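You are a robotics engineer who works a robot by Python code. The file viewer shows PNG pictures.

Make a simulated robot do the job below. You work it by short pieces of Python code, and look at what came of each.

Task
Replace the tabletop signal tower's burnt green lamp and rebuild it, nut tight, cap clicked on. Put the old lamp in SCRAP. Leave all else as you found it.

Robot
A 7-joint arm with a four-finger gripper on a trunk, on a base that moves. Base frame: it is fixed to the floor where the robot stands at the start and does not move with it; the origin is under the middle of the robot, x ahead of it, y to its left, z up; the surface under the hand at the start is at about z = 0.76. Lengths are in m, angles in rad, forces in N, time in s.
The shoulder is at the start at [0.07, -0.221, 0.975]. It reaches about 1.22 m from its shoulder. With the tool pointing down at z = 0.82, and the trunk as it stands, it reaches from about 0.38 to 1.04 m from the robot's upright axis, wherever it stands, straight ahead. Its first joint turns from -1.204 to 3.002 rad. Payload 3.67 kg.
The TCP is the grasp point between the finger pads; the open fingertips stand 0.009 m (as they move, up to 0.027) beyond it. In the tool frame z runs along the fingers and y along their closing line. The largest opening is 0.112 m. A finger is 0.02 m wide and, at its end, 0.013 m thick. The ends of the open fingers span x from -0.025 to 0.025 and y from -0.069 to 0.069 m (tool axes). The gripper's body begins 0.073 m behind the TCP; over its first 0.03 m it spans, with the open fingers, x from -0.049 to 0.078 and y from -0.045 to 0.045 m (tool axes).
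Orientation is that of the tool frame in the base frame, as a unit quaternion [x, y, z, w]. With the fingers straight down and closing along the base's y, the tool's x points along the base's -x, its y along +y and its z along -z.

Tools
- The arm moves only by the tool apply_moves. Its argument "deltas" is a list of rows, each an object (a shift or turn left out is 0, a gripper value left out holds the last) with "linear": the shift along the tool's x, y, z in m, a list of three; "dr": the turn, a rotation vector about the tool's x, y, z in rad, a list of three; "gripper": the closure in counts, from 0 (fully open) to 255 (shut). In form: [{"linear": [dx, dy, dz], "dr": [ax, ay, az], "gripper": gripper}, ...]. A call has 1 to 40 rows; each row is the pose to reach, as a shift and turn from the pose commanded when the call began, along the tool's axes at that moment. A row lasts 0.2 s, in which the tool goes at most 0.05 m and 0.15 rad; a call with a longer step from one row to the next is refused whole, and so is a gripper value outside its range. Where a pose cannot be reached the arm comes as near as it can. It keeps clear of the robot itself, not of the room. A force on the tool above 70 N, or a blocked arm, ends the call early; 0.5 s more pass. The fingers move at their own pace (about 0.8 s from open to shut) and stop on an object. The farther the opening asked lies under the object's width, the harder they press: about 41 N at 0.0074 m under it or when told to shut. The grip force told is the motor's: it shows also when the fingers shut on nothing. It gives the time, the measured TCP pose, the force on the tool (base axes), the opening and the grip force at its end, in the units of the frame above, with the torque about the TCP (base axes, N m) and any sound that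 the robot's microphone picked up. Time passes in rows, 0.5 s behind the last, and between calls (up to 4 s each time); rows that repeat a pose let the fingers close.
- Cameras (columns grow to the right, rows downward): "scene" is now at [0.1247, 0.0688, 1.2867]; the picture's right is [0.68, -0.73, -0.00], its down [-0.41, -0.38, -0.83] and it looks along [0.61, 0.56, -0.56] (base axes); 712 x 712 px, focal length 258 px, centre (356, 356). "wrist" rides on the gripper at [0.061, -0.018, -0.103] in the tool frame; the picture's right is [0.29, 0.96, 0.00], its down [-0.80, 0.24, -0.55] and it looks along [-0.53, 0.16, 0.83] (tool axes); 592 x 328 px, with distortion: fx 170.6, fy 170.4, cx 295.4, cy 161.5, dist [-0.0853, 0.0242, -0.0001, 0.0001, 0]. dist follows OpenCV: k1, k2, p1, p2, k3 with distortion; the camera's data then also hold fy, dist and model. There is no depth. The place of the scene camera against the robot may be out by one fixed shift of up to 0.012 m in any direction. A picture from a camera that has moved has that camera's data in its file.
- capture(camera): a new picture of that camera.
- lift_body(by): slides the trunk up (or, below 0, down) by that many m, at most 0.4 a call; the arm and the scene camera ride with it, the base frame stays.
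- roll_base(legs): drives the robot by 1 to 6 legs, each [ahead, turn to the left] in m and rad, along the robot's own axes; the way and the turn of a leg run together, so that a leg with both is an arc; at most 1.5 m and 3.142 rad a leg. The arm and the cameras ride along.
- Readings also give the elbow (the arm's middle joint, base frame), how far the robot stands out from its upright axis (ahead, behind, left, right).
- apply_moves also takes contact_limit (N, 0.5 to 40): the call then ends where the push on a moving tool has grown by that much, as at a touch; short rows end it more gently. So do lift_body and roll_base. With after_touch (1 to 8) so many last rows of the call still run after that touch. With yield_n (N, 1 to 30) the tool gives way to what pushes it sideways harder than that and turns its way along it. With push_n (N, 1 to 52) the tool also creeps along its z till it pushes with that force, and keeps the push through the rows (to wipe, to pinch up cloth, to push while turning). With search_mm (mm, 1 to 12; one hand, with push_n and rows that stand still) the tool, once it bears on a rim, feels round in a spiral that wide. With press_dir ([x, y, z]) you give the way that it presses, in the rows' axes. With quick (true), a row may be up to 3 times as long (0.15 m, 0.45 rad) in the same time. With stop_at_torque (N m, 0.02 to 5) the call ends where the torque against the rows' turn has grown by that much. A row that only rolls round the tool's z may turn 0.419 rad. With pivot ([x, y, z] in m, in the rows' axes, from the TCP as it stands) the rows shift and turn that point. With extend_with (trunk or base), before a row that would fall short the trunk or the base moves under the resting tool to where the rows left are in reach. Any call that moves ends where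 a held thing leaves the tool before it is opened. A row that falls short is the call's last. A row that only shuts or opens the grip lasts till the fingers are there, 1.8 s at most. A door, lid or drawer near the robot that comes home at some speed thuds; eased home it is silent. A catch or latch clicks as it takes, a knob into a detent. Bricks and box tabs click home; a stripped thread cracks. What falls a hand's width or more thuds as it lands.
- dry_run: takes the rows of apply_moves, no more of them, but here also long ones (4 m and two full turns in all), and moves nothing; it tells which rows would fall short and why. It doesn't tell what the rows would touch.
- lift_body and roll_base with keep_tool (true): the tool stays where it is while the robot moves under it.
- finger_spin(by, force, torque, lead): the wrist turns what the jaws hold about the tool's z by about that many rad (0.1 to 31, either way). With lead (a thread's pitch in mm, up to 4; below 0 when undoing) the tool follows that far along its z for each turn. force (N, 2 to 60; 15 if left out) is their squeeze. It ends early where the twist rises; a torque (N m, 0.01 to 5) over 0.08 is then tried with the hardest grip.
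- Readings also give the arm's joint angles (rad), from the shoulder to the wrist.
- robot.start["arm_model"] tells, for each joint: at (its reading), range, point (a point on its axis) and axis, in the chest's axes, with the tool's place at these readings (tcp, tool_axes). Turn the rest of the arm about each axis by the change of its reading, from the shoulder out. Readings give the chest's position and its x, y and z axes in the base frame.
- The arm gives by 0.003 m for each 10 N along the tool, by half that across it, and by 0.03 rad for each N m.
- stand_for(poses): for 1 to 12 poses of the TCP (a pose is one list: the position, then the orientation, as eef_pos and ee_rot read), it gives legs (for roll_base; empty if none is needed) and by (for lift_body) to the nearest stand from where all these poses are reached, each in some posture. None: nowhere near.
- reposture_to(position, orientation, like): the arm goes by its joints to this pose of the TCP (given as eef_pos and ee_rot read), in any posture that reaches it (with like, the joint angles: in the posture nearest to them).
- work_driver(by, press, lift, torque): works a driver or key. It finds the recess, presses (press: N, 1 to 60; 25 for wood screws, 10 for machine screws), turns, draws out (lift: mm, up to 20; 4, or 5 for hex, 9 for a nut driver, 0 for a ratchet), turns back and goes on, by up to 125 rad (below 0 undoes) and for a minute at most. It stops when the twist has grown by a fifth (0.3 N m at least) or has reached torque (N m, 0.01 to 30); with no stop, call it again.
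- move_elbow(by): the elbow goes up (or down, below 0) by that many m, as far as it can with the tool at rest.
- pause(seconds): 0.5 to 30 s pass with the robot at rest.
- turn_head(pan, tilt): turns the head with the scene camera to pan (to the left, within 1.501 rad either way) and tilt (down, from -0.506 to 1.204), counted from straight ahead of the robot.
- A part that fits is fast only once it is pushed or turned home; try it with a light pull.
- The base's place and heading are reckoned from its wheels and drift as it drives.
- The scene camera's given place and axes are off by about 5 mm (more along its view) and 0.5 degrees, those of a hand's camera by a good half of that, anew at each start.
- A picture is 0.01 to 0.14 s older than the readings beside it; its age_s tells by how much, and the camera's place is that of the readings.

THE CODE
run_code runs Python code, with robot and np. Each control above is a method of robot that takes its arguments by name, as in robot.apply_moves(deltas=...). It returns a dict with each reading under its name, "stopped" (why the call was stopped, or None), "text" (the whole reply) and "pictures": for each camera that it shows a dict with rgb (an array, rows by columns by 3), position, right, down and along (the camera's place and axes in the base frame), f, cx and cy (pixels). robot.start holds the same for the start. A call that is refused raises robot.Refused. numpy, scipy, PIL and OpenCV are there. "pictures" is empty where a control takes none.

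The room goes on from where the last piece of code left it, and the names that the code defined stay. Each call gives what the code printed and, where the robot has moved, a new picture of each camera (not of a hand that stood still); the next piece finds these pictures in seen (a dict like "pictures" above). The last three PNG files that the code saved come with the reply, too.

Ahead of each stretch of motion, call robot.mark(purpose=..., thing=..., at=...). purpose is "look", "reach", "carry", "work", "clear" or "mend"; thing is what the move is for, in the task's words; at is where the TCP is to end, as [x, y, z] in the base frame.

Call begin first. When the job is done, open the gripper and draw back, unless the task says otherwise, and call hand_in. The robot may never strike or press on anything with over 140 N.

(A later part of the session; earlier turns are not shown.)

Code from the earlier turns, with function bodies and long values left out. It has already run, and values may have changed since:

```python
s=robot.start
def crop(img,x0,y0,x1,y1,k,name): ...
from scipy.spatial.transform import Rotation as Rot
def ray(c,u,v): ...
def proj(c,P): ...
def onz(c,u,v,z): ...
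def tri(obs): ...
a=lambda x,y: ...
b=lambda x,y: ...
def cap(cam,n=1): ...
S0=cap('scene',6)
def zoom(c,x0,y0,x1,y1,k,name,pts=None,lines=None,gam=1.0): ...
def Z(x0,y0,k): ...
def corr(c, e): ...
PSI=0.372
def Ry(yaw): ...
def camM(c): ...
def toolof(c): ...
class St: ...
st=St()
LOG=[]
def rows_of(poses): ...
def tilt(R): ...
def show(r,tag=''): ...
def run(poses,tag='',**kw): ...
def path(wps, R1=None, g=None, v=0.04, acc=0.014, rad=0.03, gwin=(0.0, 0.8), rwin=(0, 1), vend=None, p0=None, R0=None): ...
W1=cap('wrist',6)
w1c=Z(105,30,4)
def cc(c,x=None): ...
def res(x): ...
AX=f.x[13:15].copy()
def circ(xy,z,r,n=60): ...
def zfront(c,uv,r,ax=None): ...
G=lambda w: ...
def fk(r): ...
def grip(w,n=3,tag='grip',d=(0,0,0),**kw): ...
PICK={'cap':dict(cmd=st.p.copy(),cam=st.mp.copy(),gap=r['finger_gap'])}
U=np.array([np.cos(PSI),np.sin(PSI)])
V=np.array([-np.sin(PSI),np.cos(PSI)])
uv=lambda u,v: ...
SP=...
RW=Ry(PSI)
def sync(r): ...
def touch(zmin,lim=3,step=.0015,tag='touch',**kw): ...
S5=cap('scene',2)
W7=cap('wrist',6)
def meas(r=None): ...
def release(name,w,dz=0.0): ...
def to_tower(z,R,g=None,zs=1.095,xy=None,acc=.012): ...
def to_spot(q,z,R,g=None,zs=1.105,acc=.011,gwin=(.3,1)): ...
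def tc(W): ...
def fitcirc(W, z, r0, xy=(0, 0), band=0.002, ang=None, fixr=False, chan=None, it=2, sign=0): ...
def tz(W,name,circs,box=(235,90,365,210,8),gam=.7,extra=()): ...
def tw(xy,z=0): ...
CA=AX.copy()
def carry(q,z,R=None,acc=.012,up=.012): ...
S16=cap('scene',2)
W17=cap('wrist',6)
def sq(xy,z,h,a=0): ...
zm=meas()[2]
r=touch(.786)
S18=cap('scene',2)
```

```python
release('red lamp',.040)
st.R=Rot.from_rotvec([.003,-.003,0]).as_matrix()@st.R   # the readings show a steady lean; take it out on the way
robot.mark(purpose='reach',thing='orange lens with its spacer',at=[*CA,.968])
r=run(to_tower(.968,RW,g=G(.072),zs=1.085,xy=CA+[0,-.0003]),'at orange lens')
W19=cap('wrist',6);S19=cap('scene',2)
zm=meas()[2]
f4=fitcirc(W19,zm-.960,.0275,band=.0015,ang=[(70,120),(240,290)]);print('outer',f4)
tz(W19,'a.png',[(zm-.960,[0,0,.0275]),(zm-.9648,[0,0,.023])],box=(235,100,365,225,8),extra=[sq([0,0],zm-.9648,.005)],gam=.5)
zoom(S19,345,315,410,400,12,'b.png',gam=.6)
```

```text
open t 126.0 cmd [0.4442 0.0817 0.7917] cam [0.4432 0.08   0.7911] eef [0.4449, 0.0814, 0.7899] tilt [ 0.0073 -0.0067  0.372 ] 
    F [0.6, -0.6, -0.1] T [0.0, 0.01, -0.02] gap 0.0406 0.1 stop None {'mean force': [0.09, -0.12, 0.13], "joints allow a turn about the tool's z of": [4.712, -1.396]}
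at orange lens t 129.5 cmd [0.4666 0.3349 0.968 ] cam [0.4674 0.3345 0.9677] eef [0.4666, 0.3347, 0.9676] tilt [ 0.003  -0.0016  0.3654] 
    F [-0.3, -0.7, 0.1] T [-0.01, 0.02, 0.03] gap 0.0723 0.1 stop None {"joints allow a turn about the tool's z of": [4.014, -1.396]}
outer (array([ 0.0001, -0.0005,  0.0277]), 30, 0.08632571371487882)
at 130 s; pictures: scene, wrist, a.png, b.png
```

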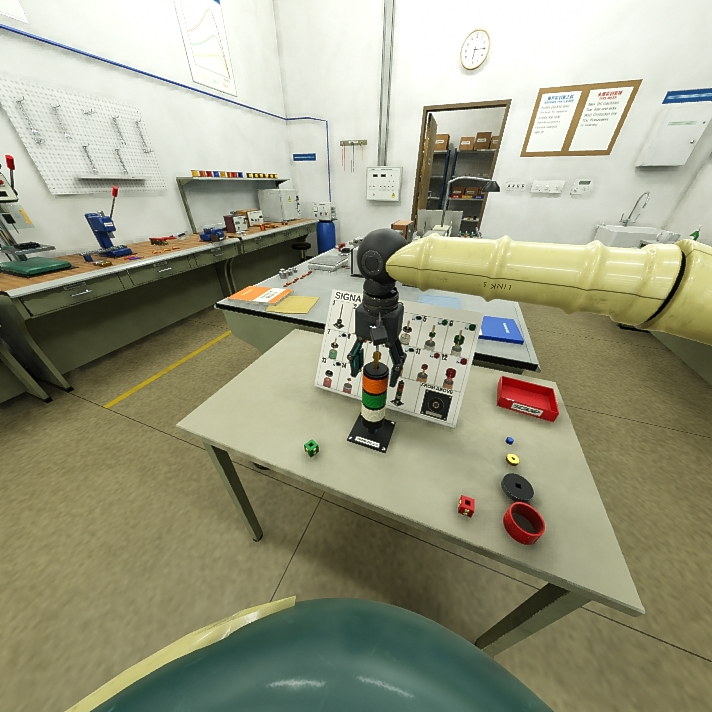

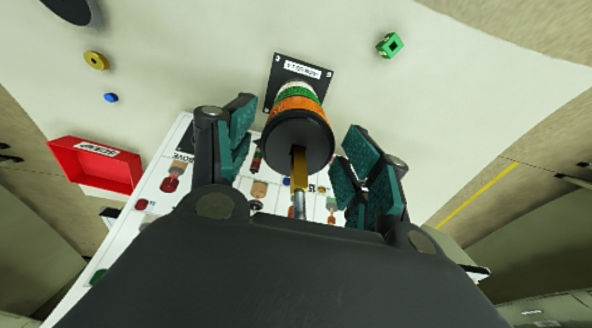

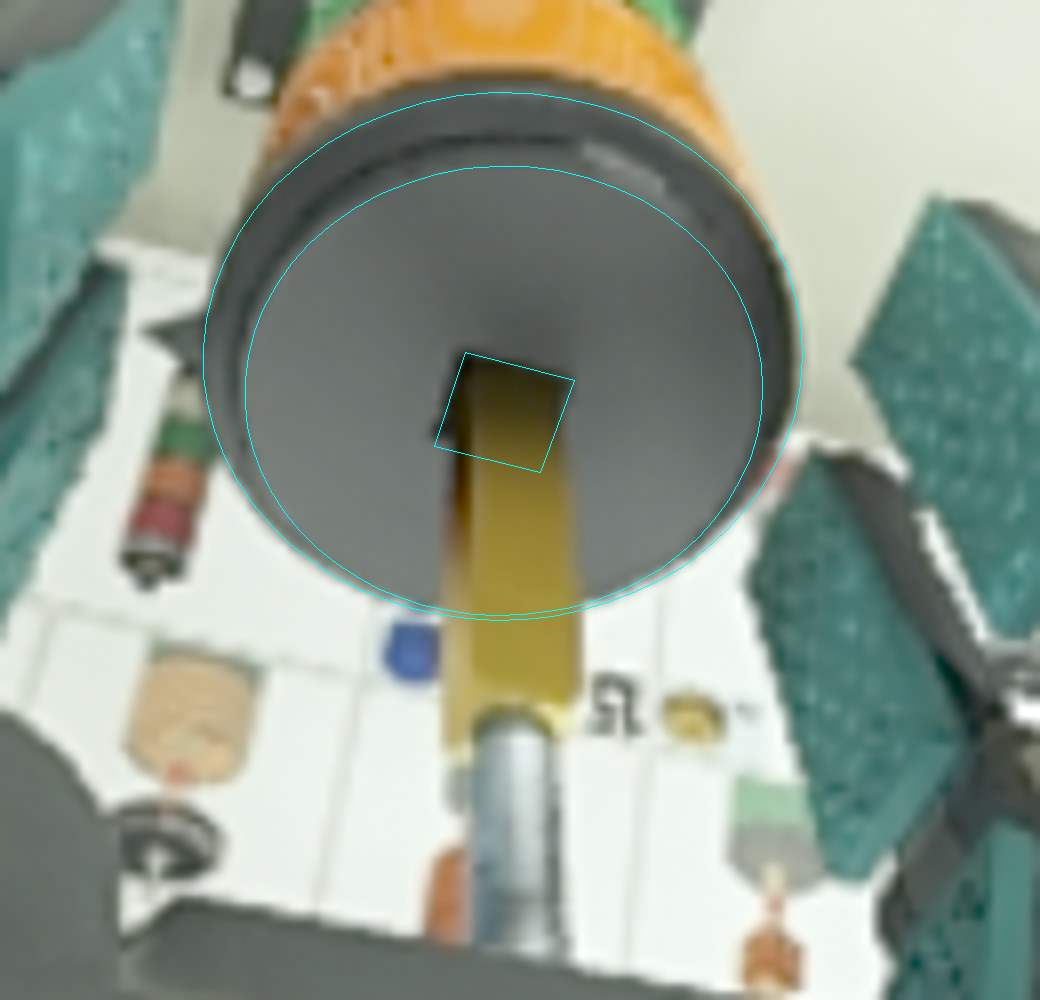

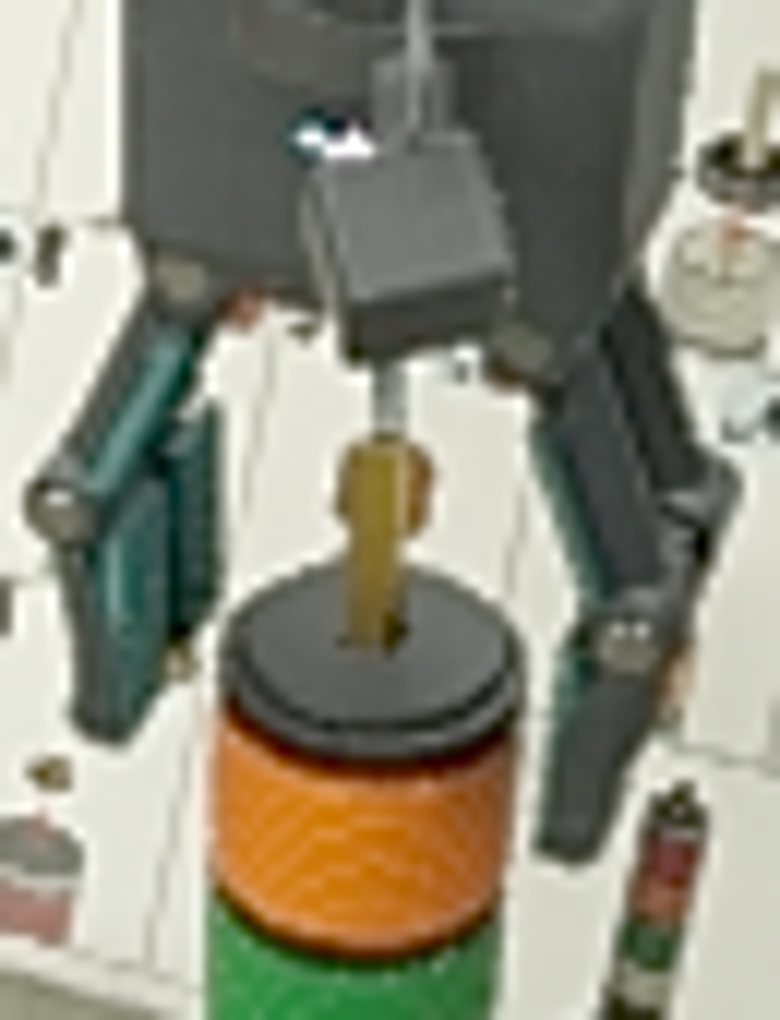

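```python
r=grip(.0470,3,d=tw([-.0002,-.0005]))
PICK['orange lens']=dict(cmd=st.p.copy(),m=meas(),gap=r['finger_gap'],W=cap('wrist',4))
assert .050<r['finger_gap']<.058 and np.linalg.norm(r['force'])<10
robot.mark(purpose='carry',thing='orange lens with its spacer',at=[*SP['orange lens'],.812])
r=run(path([np.r_[st.p[:2]+[0,.0008],1.103]],acc=.009,v=.035),'pair up')
S20=cap('scene',2)
zoom(S20,345,290,410,400,10,'a.png',gam=.6)
```

```text
grip t 130.7 cmd [0.4667 0.3346 0.968 ] cam [0.468  0.3356 0.969 ] eef [0.4669, 0.3347, 0.9677] tilt [ 0.005  -0.0009  0.3725] 
    F [-0.7, 0.6, 0.0] T [0.01, -0.01, 0.04] gap 0.0543 31.7 stop None {'mean force': [-0.71, 0.15, 0.37], "joints allow a turn about the tool's z of": [4.014, -1.396]}
pair up t 132.7 cmd [0.4667 0.3354 1.103 ] cam [0.467  0.3351 1.1025] eef [0.4657, 0.3356, 1.1027] tilt [ 0.0049 -0.0014  0.3734] 
    F [0.3, -0.4, -0.3] T [0.01, -0.01, -0.02] gap 0.0543 32.3 stop None {"joints allow a turn about the tool's z of": [5.236, -1.222]}
at 133 s; pictures: scene, wrist, a.png
```

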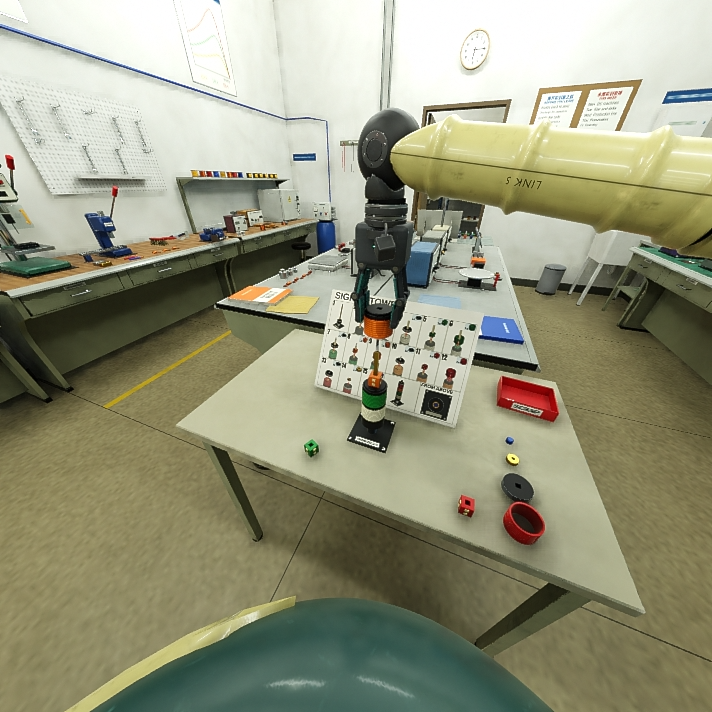

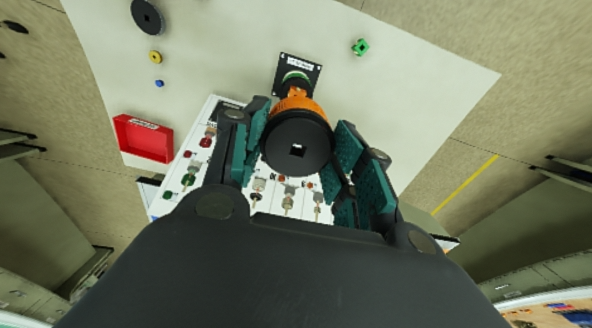

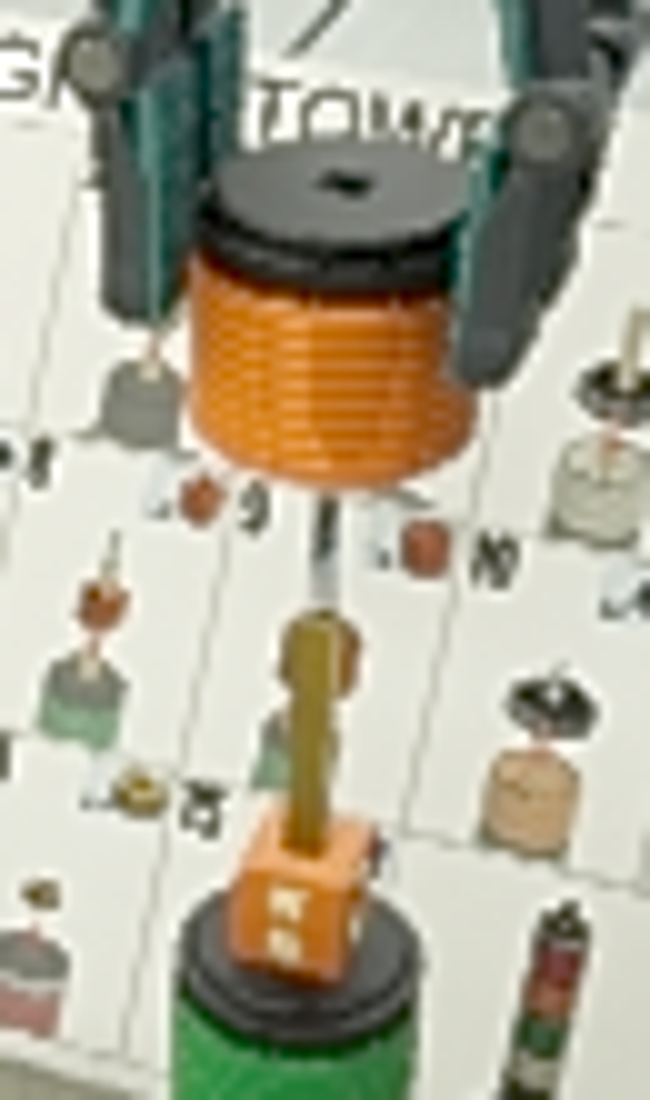

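```python
W20=cap('wrist',5)
r=run(carry(SP['orange lens'],.818,up=.002),'pair over spot')
assert not r['stopped']
r=touch(.805)
S21=cap('scene',2)
def wsq(xy,z,h,a): return sq(xy,z,h,a)
zoom(S21,355,328,400,415,13,'a.png',gam=.6,lines=[proj(cc(S21),circ(AX,z,r_)) for z,r_ in [(1.034,.003),(.916,.0275),(.872,.0275)]]+[proj(cc(S21),sq(AX,z,.012,PSI)) for z in (.9205,.9465)])
zoom(S16,355,328,400,415,13,'b.png',gam=.6,lines=[proj(cc(S16),circ(AX,z,r_)) for z,r_ in [(1.034,.003)]]+[proj(cc(S16),sq(AX,z,.012,PSI)) for z in (.9648,.9908)])
```

```text
pair over spot t 135.9 cmd [0.5122 0.1082 0.818 ] cam [0.5127 0.1069 0.8191] eef [0.5128, 0.1076, 0.8184] tilt [-0.0034 -0.004   0.366 ] 
    F [0.1, -0.4, -0.1] T [-0.01, -0.03, 0.01] gap 0.0543 32.2 stop None {"joints allow a turn about the tool's z of": [5.585, -1.222]}
touch t 137.8 cmd [0.5122 0.1082 0.805 ] cam [0.5142 0.1078 0.8112] eef [0.5129, 0.1077, 0.81] tilt [-0.0012 -0.0027  0.3664] 
    F [0.9, 0.0, 0.4] T [-0.01, 0.04, -0.01] gap 0.0543 32.3 stop stopped in row 7: the force on the tool changed by as much as was asked; the commanded pose now lies on the row's line, as far along as the tool got {"joints allow a turn about the tool's z of": [5.585, -1.222], 'stopped in row 7': "the force on the tool changed by as much as was asked; the commanded pose now lies on the row's line, as far along as the tool got"}
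   synced [0.5122 0.1082 0.8105]
at 138 s; pictures: scene, wrist, a.png, b.png
```

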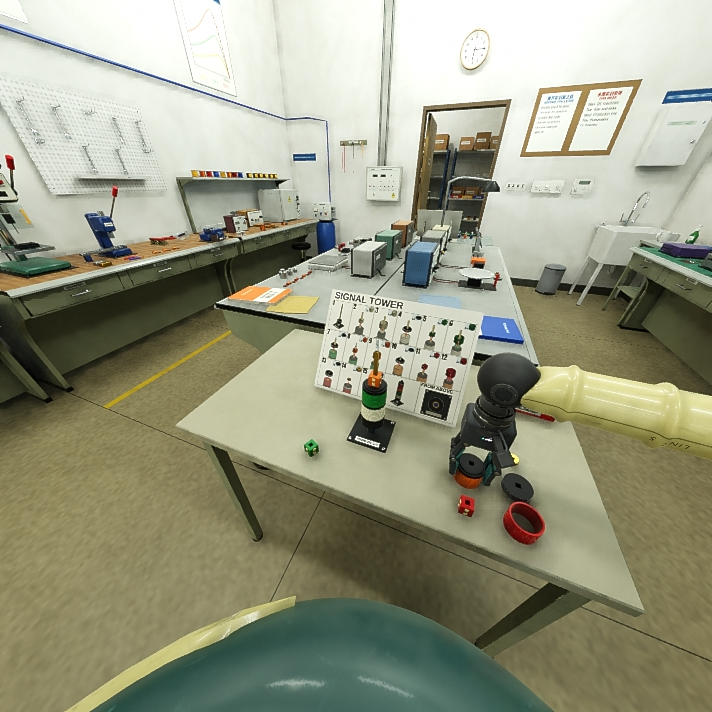

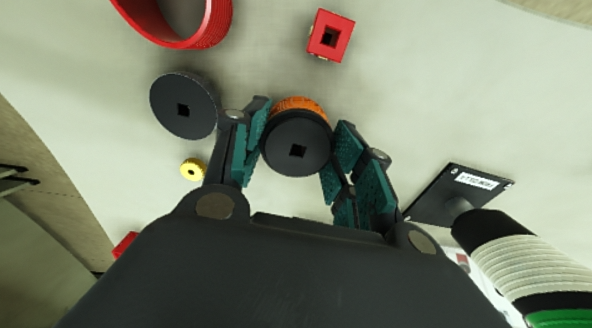

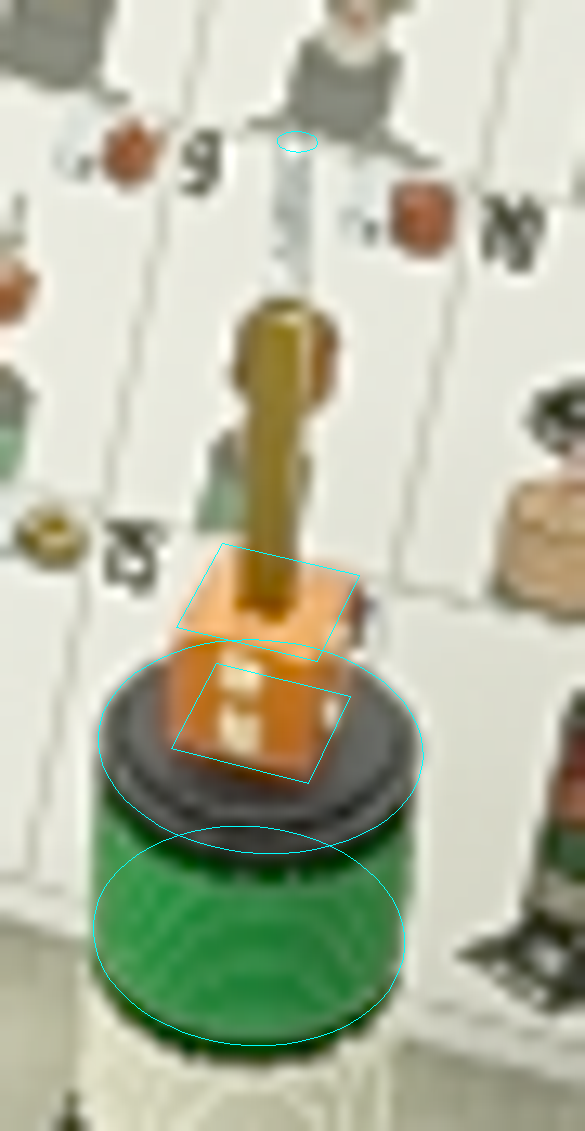

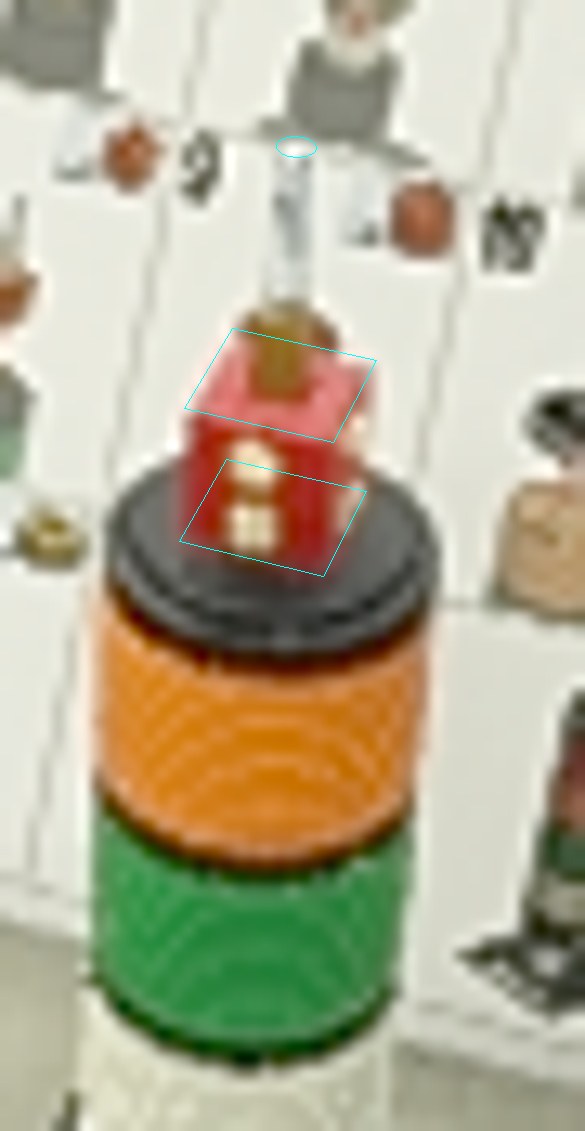

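```python
release('orange lens with its spacer',.070)
robot.mark(purpose='reach',thing='orange lamp',at=[*CA,.9645])
r=run(to_tower(.9648,RW,g=G(.040),zs=1.085,xy=CA+[0,-.0004],acc=.011),'at orange lamp')
W22=cap('wrist',6);S22=cap('scene',2)
zm=meas()[2]
tz(W22,'a.png',[(zm-.917,[0,0,.0275])],box=(250,95,345,205,10),extra=[sq([0,0],zm-.946,.012)])
zoom(S22,345,315,410,400,12,'b.png',gam=.6)
```

```text
open t 138.7 cmd [0.5122 0.1082 0.8105] cam [0.5144 0.1076 0.811 ] eef [0.5131, 0.1075, 0.8098] tilt [-0.0009 -0.0023  0.3665] 
    F [0.0, 0.5, -0.3] T [-0.02, -0.02, -0.03] gap 0.07 0.1 stop None {'mean force': [0.22, 0.17, 0.23], "joints allow a turn about the tool's z of": [5.585, -1.222]}
at orange lamp t 142.1 cmd [0.4666 0.3348 0.9648] cam [0.4683 0.3352 0.9627] eef [0.4687, 0.3354, 0.9635] tilt [-0.0012 -0.0033  0.3658] 
    F [0.4, -0.3, 0.5] T [-0.01, 0.04, 0.01] gap 0.0401 0.0 stop None {"joints allow a turn about the tool's z of": [4.014, -1.396]}
at 142 s; pictures: scene, wrist, a.png, b.png
```

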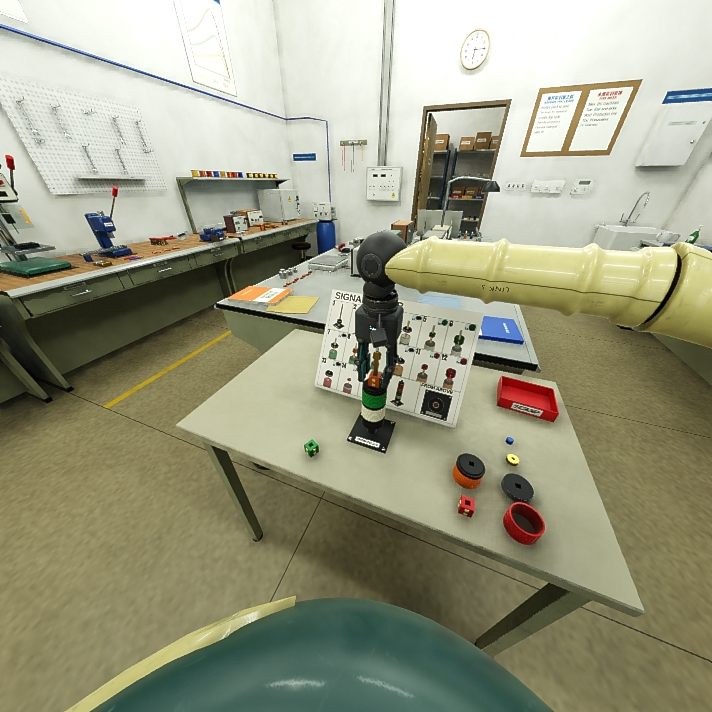

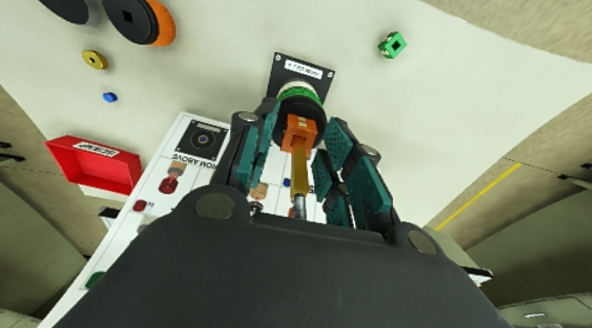

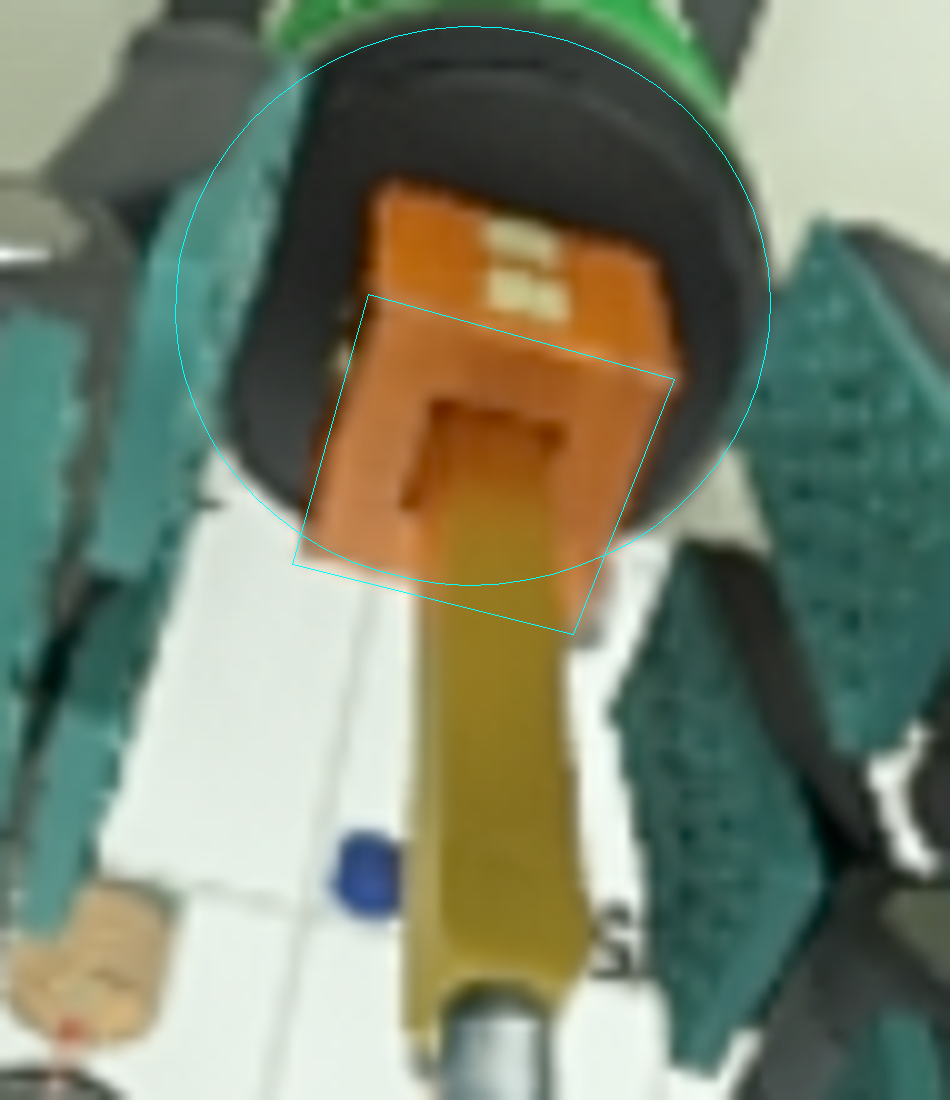

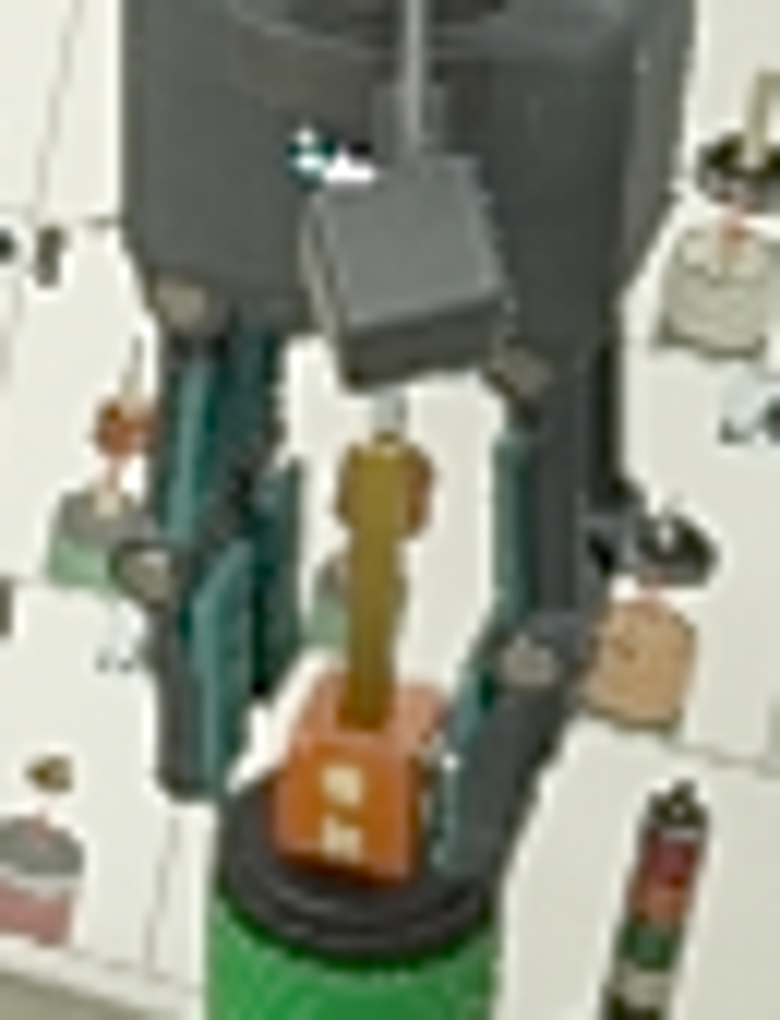

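```python
st.p+=np.array([.0008,.0002,-.001])
r=grip(.0175,3,d=tw([.0006,.0002]))
PICK['orange lamp']=dict(cmd=st.p.copy(),m=meas(),gap=r['finger_gap'],W=cap('wrist',4))
assert .021<r['finger_gap']<.028 and np.linalg.norm(r['force'])<10
robot.mark(purpose='carry',thing='orange lamp',at=[*SP['orange lamp'],.803])
r=run(to_spot(SP['orange lamp'],.809,RW,acc=.009,zs=1.115),'lamp over spot')
assert not r['stopped']
r=touch(.795)
```

```text
grip t 143.1 cmd [0.4665 0.335  0.9638] cam [0.4667 0.3355 0.9653] eef [0.4656, 0.3345, 0.9632] tilt [-0.0004 -0.0037  0.3663] 
    F [0.0, 0.7, 0.3] T [0.04, 0.02, -0.03] gap 0.0242 32.0 stop None {'mean force': [0.39, 0.35, 0.31], "joints allow a turn about the tool's z of": [4.014, -1.396]}
lamp over spot t 147.0 cmd [0.582  0.1355 0.809 ] cam [0.5814 0.1343 0.8099] eef [0.5799, 0.1342, 0.8106] tilt [-0.0007 -0.0043  0.3654] 
    F [1.2, 0.7, -0.4] T [0.02, 0.03, -0.01] gap 0.0242 31.9 stop None {"joints allow a turn about the tool's z of": [5.585, -1.047]}
touch t 149.3 cmd [0.582  0.1355 0.795 ] cam [0.5831 0.1347 0.8018] eef [0.5827, 0.1336, 0.8021] tilt [ 0.0014 -0.0054  0.3661] 
    F [-0.4, -1.0, 1.2] T [-0.02, -0.01, 0.02] gap 0.0241 32.3 stop stopped in row 9: the force on the tool changed by as much as was asked; the commanded pose now lies on the row's line, as far along as the tool got {"joints allow a turn about the tool's z of": [5.585, -1.047], 'stopped in row 9': "the force on the tool changed by as much as was asked; the commanded pose now lies on the row's line, as far along as the tool got"}
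   synced [0.582  0.1355 0.8016]
at 149 s; pictures: scene, wrist
```

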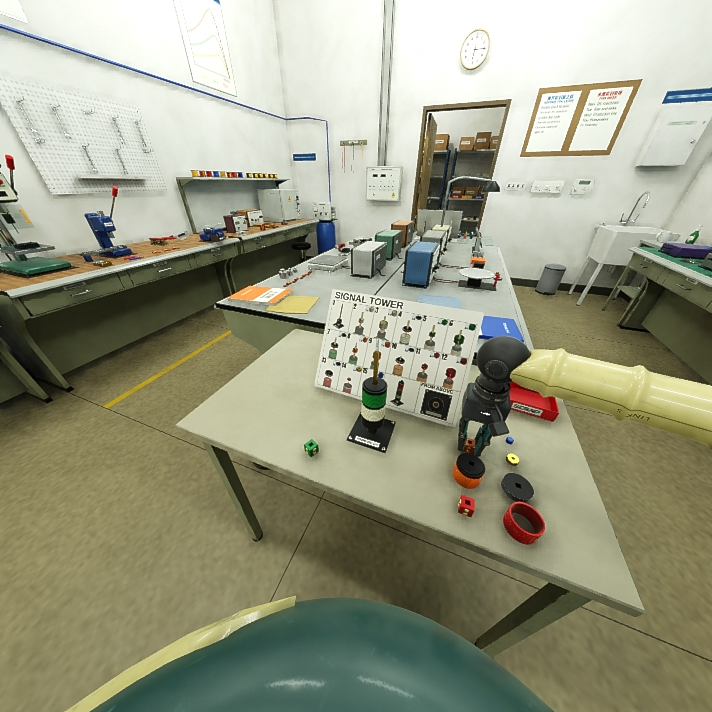

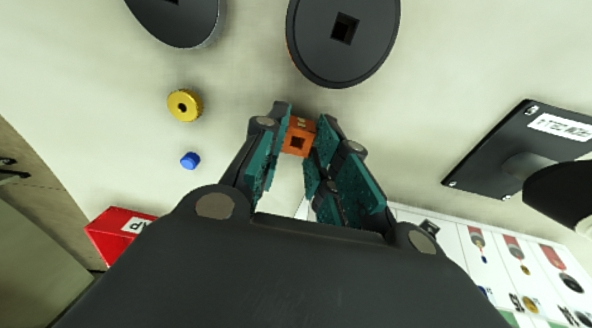

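```python
TH=np.radians(40)
def RT(yaw=PSI): return Ry(yaw)@Rot.from_rotvec([0,-TH,0]).as_matrix()
U3=np.r_[U,0];V3=np.r_[V,0]
touv=lambda P:np.c_[(np.atleast_2d(P)[:,:2]-AX)@U,(np.atleast_2d(P)[:,:2]-AX)@V,np.atleast_2d(P)[:,2]]
sb=Z(480,360,10);s5=Z(310,282,7)
for n,p,q in [('rim FL',sb(215,365),w1c(275,420)),('rim FR',sb(790,522),w1c(40,375)),('rim BR',sb(738,280),w1c(68,502)),('rim BL',sb(217,152),w1c(255,555))]:
    print(n,touv(onz(cc(S0),*p,.795)),touv(onz(cc(W1),*q,.795)),touv(tri([(cc(S0),*p),(cc(W1),*q)])[0]))
print('bin foot',touv(onz(cc(S0),*sb(175,452),.76)),touv(onz(cc(S0),*sb(738,617),.76)))
print('board top R',touv(tri([(cc(S5),*s5(1218,213)),(cc(W1),*w1c(170,765))])[0]))
print('board top L',touv(tri([(cc(S5),*s5(157,48)),(cc(W7),544,226)])[0]))
NL=np.array([0.325,0.4021])
for i,W in enumerate([W22,W19]):
    c=proj(cc(W),np.r_[NL,.785])[0].astype(int)
    zoom(W,c[0]-22,c[1]-22,c[0]+22,c[1]+22,16,'ab'[i]+'.png',lines=[proj(cc(W),sq(NL,.785,.012,np.radians(-16)))]);print(c-22)
PG=np.r_[AX,.915]-RT()@[-.0071,0,.0036]
PL=np.r_[AX,.8912]-RT()@[.010,0,.0265]
PN=np.r_[NL,.7725]-RT(np.radians(-16))@[.010,0,.0265]
PS=PG+np.r_[SP['green lens']-AX,.76-.8745]
print(PG,PL,PN,PS)
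up=lambda p,z:np.r_[p[:2],z]
seq=[(up(st.p,.93),RW),(PG-.085*RT()[:,2],RT()),(PG,RT()),(up(PG,1.11),RT()),(up(PS,1.1),RT()),(PS,RT()),(PS-.07*RT()[:,2],RT()),(PL-.085*RT()[:,2],RT()),(PL,RT()),(up(PL,1.1),RT()),(np.r_[uv(.28,-.38),.81],RT()),(np.r_[uv(-.1,-.05),.96],RT()),(up(PN,.88),RT(np.radians(-16))),(PN,RT(np.radians(-16))),(up(PL,1.09),RT())]
print(robot.dry_run(deltas=rows_of([(p,R,None) for p,R in seq]))['text'])
```

```text
rim FL [[ 0.2176 -0.3034  0.795 ]] [[ 0.1976 -0.2823  0.795 ]] [[ 0.2042 -0.2931  0.7963]]
rim FR [[ 0.2079 -0.4383  0.795 ]] [[ 0.2064 -0.4366  0.795 ]] [[ 0.207  -0.4375  0.795 ]]
rim BR [[ 0.3124 -0.4473  0.795 ]] [[ 0.3116 -0.4466  0.795 ]] [[ 0.3118 -0.447   0.7951]]
rim BL [[ 0.3219 -0.3109  0.795 ]] [[ 0.3221 -0.3106  0.795 ]] [[ 0.3228 -0.3111  0.7943]]
bin foot [[ 0.2191 -0.3035  0.76  ]] [[ 0.2075 -0.4399  0.76  ]]
board top R [[ 0.2312 -0.1984  1.0252]]
board top L [[0.2448 0.2146 1.0245]]
[373  21]
[371  22]
[0.4593 0.3323 0.9132] [0.4578 0.3317 0.9179] [0.316  0.4047 0.7992] [0.5234 0.2232 0.7987]
would fall short: row 13, 14, 15 (row 13: the arm would meet the robot's body; short by 0.066 m and 0.244 rad; another posture of the arm reaches the last pose; with extend_with the robot looks for a place from which the rows are in reach)
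at 149 s; pictures: scene, wrist, a.png, b.png
```

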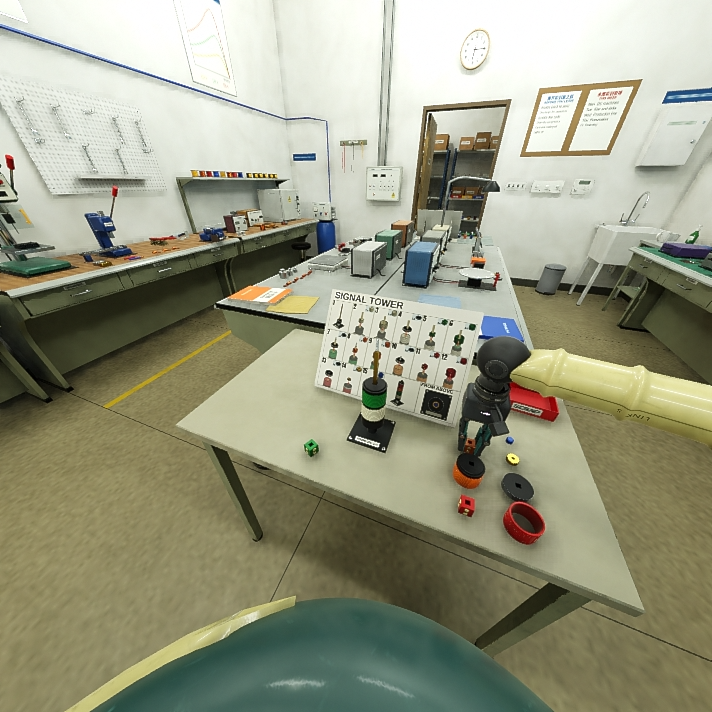

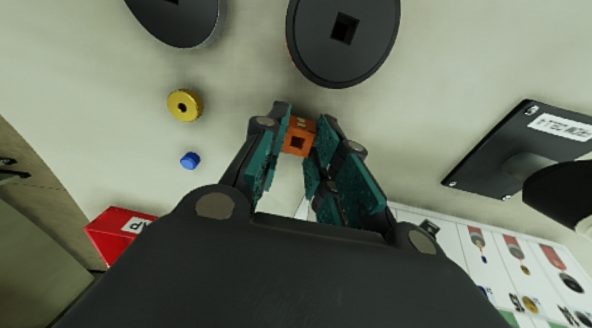

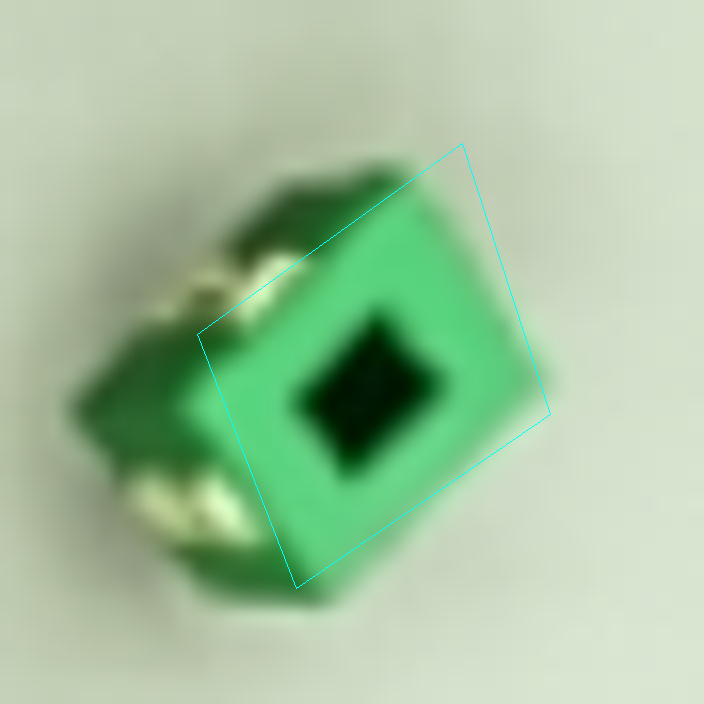

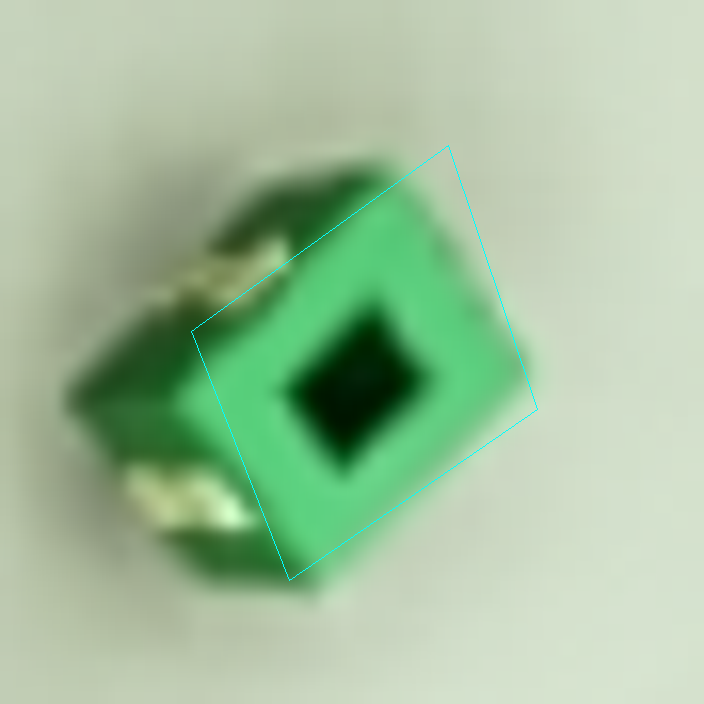

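```python
for W,z_,pts in [(W22,Z(373,21,16),[(405,175),(550,378),(322,590),(183,408)]),(W19,Z(371,22,16),[(392,175),(535,372),(315,585),(176,402)])]:
    Q=np.array([onz(cc(W),*z_(*p),.785) for p in pts]);e=np.roll(Q,-1,0)-Q
    print(Q.mean(0),np.linalg.norm(e,axis=1),np.degrees(np.arctan2(e[:,1],e[:,0])))
```

```text
[0.3264 0.4023 0.785 ] [0.0226 0.0233 0.0215 0.023 ] [ 88.4909  -5.4971 -92.1662 177.1739]
[0.3265 0.4023 0.785 ] [0.0225 0.0234 0.022  0.023 ] [ 88.5708  -4.2327 -92.5195 177.0194]
at 149 s; pictures: none, as the robot has not moved
```

```python
NL=np.array([0.3262,0.4023]);NY=np.radians(-3.2)
def RT(yaw=PSI,th=None): return Ry(yaw)@Rot.from_rotvec([0,-(TH if th is None else th),0]).as_matrix()
def dry(seq): return robot.dry_run(deltas=rows_of([(q[0],q[1],None) for q in seq]))['text']
for yaw in (NY,NY+np.pi/2):
  for th in (40,36,32):
    R=RT(yaw,np.radians(th));PN=np.r_[NL,.7725]-R@[.010,0,.0265]
    seq=[(up(st.p,.93),RW),(np.r_[uv(-.06,-.08),.92],RT(PSI,.4)),(np.r_[uv(-.085,.03),.88],RT((PSI+yaw)/2,.45)),(up(PN,.83),R),(PN,R)]
    print(np.degrees(yaw),th,dry(seq))
```

```text
-3.2 40 would fall short: row 4, 5 (row 4: the arm would meet the robot's body; short by 0.053 m and 0.157 rad; the last pose is in reach with the trunk moved by -0.4 m; with extend_with the robot looks for a place from which the rows are in reach)
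-3.2 36 would fall short: row 4, 5 (row 4: the arm would meet the robot's body; short by 0.046 m and 0.122 rad; the last pose is in reach with the trunk moved by -0.35 m; with extend_with the robot looks for a place from which the rows are in reach)
-3.2 32 would fall short: row 4, 5 (row 4: the arm would meet the robot's body; short by 0.041 m and 0.105 rad; the last pose is in reach with the trunk moved by -0.35 m; with extend_with the robot looks for a place from which the rows are in reach)
86.8 40 every row is in reach
86.8 36 every row is in reach
86.8 32 every row is in reach
at 149 s; pictures: scene, wrist
```

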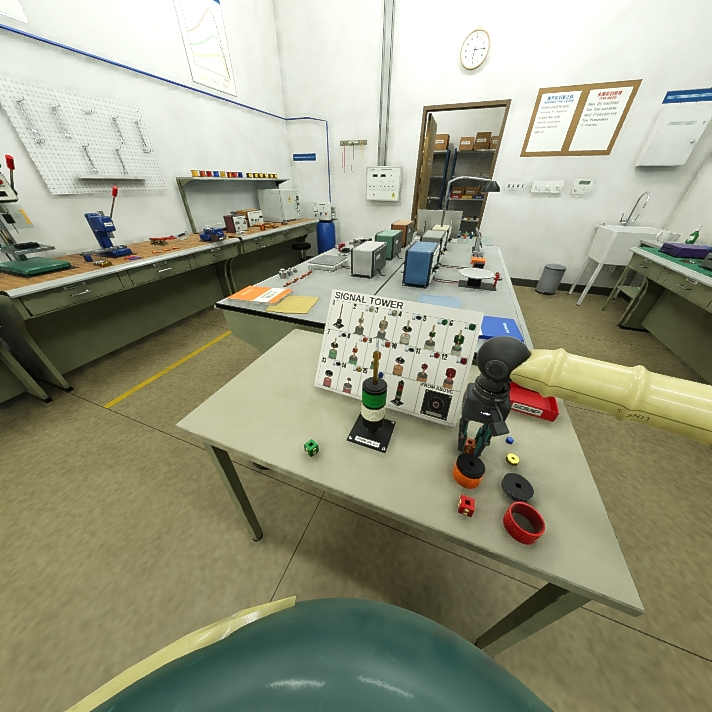

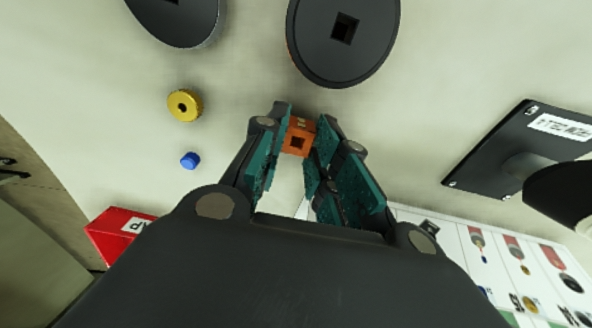

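```python
def boxpts(x,y,z,h=.006):
    g=[np.linspace(a,b,max(2,int((b-a)/h)+1)) for a,b in(x,y,z)];P=np.array(np.meshgrid(*g)).reshape(3,-1).T
    m=np.zeros(len(P),bool)
    for k,(a,b) in enumerate((x,y,z)):m|=np.isclose(P[:,k],a)|np.isclose(P[:,k],b)
    return P[m]
def hand(w):
    P=[boxpts((-.049,.049),(-.046,.046),(-.165,-.073)),boxpts((.045,.092),(-.042,.005),(-.135,-.09)),boxpts((-.05,.05),(-.05,.05),(-.28,-.165),.01)]
    for sg in(1,-1):
        P.append(boxpts((-.025,.025),(w/2,w/2+.014),(-.012,.0265),.004)*[1,sg,1])
        P.append(boxpts((-.028,.028),(w/2,w/2+.022),(-.032,-.012),.004)*[1,sg,1])
        P.append(boxpts((-.026,.026),(min(w/2,.022),w/2+.018),(-.073,-.032),.005)*[1,sg,1])
    return np.vstack(P)
def dcyl(P,xy,r,z0,z1):
    a=np.linalg.norm(P[:,:2]-xy,axis=1)-r;b=np.maximum(z0-P[:,2],P[:,2]-z1)
    return (np.hypot(np.maximum(a,0),np.maximum(b,0))+np.minimum(np.maximum(a,b),0)).min()
def dboard(P):
    Q=touv(P);A=np.array([.088,.76]);B=np.array([.235,1.03]);d=B-A
    t=np.clip((Q[:,[0,2]]-A)@d/(d@d),0,1);e=np.linalg.norm(Q[:,[0,2]]-A-t[:,None]*d,axis=1)
    return np.hypot(e,np.maximum(np.abs(Q[:,1]-.008)-.21,0)).min()
SZ={'cap':(.008,.012),'nut':(.013,.013),'cover':(.028,.019),'red lens':(.029,.039),'red lamp':(.017,.026),'orange lens':(.029,.048),'orange lamp':(.017,.026),'green lens':(.029,.048)}
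def check(ps,w,ttop,on,held=None,p0=None,R0=None):
    H=hand(w);out={};pp,RR=(st.p if p0 is None else p0),(st.R if R0 is None else R0)
    for i,(p,R,g) in enumerate(ps):
        for f_ in(.25,.5,.75,1):
            Ri=RR@Rot.from_rotvec(Rot.from_matrix(RR.T@R).as_rotvec()*f_).as_matrix();P=pp+(p-pp)*f_+H@Ri.T
            d={'rod':dcyl(P,AX,.0057,.8,1.035),'tower':dcyl(P,AX,.029,.76,ttop),'board':dboard(P),'table':P[:,2].min()-.76}
            for n in on:d[n]=dcyl(P,SP[n],SZ[n][0],.76,.76+SZ[n][1])
            for k,v in d.items():
                if k not in out or v<out[k][0]:out[k]=(round(float(v),4),i)
        pp,RR=p,R
    print(len(ps),'rows',out)
R40=RT();ZT=R40[:,2]
ps=path([up(st.p,.93),np.r_[uv(-.075,-.09),.985],PG-.10*ZT,PG],R40,g=G(.076),gwin=(.25,1),rwin=(.15,.7),rad=[.06,.04,.025],v=.045,acc=.011)
check(ps,.076,.9215,['cap','nut','cover','red lens','red lamp','orange lens']);print(dry(ps))
```

```text
15 rows {'rod': (0.0117, 14), 'tower': (0.009, 12), 'board': (0.0324, 0), 'table': (0.0164, 0), 'cap': (0.0492, 0), 'nut': (0.0322, 0), 'cover': (0.0356, 0), 'red lens': (0.0951, 0), 'red lamp': (0.1117, 0), 'orange lens': (0.0322, 0)}
every row is in reach
at 149 s; pictures: scene, wrist
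```

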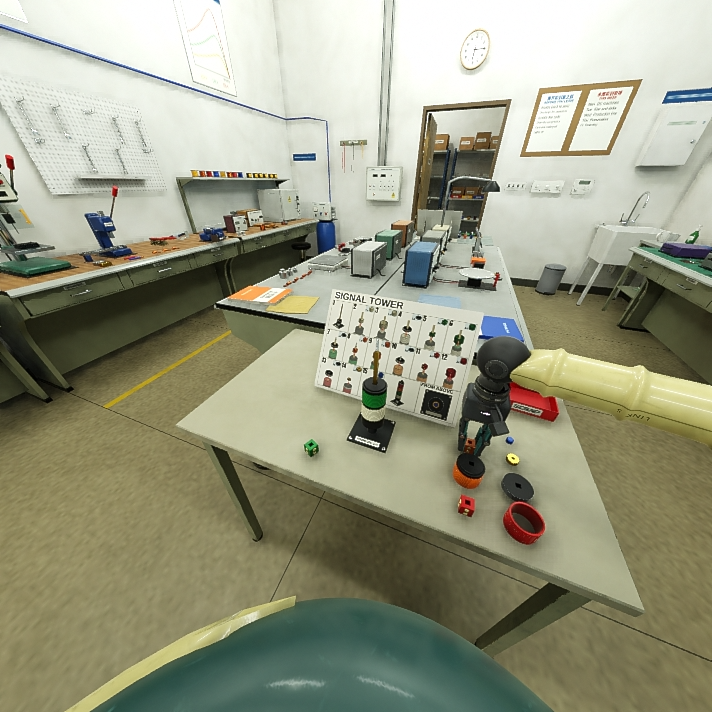

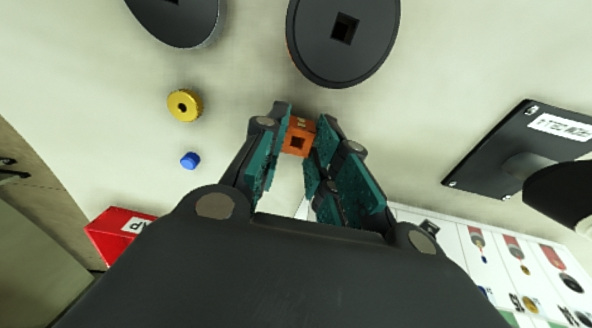

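```python
def show(r,tag=''):
    c=r['pictures'].get('wrist') or robot.capture(camera='wrist')['pictures']['wrist']
    p,R=toolof(c);st.mp,st.mR=p,R;st.r=r
    LOG.append((tag,st.p.copy(),st.R.copy(),p,R,r))
    print(tag,'t',r['t'],'cmd',st.p,'cam-',p-st.p,'eef-',np.array(r['eef_pos'])-st.p,'rot-',Rot.from_matrix(R@st.R.T).as_rotvec(),'\n    F',r['force'],'T',r['torque'],'gap',r['finger_gap'],r['finger_force'],'stop',(r['stopped'] or '')[:160],{k:v for k,v in r.items() if k not in s and not k.startswith(('stopped','joints'))})
release('orange lamp',.040)
robot.mark(purpose='reach',thing='green lens with its spacer',at=PG.tolist())
r=run(ps,'at green lens');print(r['joint angles'],r['elbow'])
W23=cap('wrist',6);S23=cap('scene',2)
def wc(W,p=None):
    # wrist camera placed at the mean measured (or a given) TCP position
    c=dict(W);c['position']=np.array(W['position'])+((meas() if p is None else p)-toolof(W)[0]);return cc(c)
def post(c,z0,z1=1.004,xy=None):
    xy=AX if xy is None else xy
    A,B=sq(xy,z0,.004,PSI),sq(xy,z1,.004,PSI);return [proj(c,np.linspace(A[i],B[i],12)) for i in range(4)]+[proj(c,B)]
c=wc(W23)
zoom(W23,235,95,365,225,8,'a.png',lines=[proj(c,circ(AX,z,r_)) for z,r_ in[(.9177,.0275),(.9125,.0275),(.8745,.0275)]]+post(c,.9215,.97),gam=.6)
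zoom(S23,290,290,430,440,7,'b.png',gam=.6)
```

```text
open t 150.0 cmd [0.582  0.1355 0.8016] cam- [ 0.0001 -0.0004  0.0005] eef- [-0.0005 -0.0011  0.001 ] rot- [ 0.0019 -0.004  -0.0064] 
    F [0.4, -0.3, 0.7] T [0.0, -0.02, -0.02] gap 0.0404 0.0 stop  {'mean force': [-0.23, 0.03, 0.03]}
at green lens t 153.4 cmd [0.4593 0.3323 0.9132] cam- [-0.0004 -0.0004 -0.0001] eef- [ 0.0009  0.0007 -0.0025] rot- [-0.003  -0.0015 -0.0019] 
    F [0.9, -0.2, 0.7] T [-0.03, 0.03, 0.01] gap 0.0763 0.0 stop  {}
[2.051, -0.094, 1.518, 2.072, 1.262, 1.438, -1.262] [0.5257, -0.136, 1.2138]
at 153 s; pictures: scene, wrist, a.png, b.png
```

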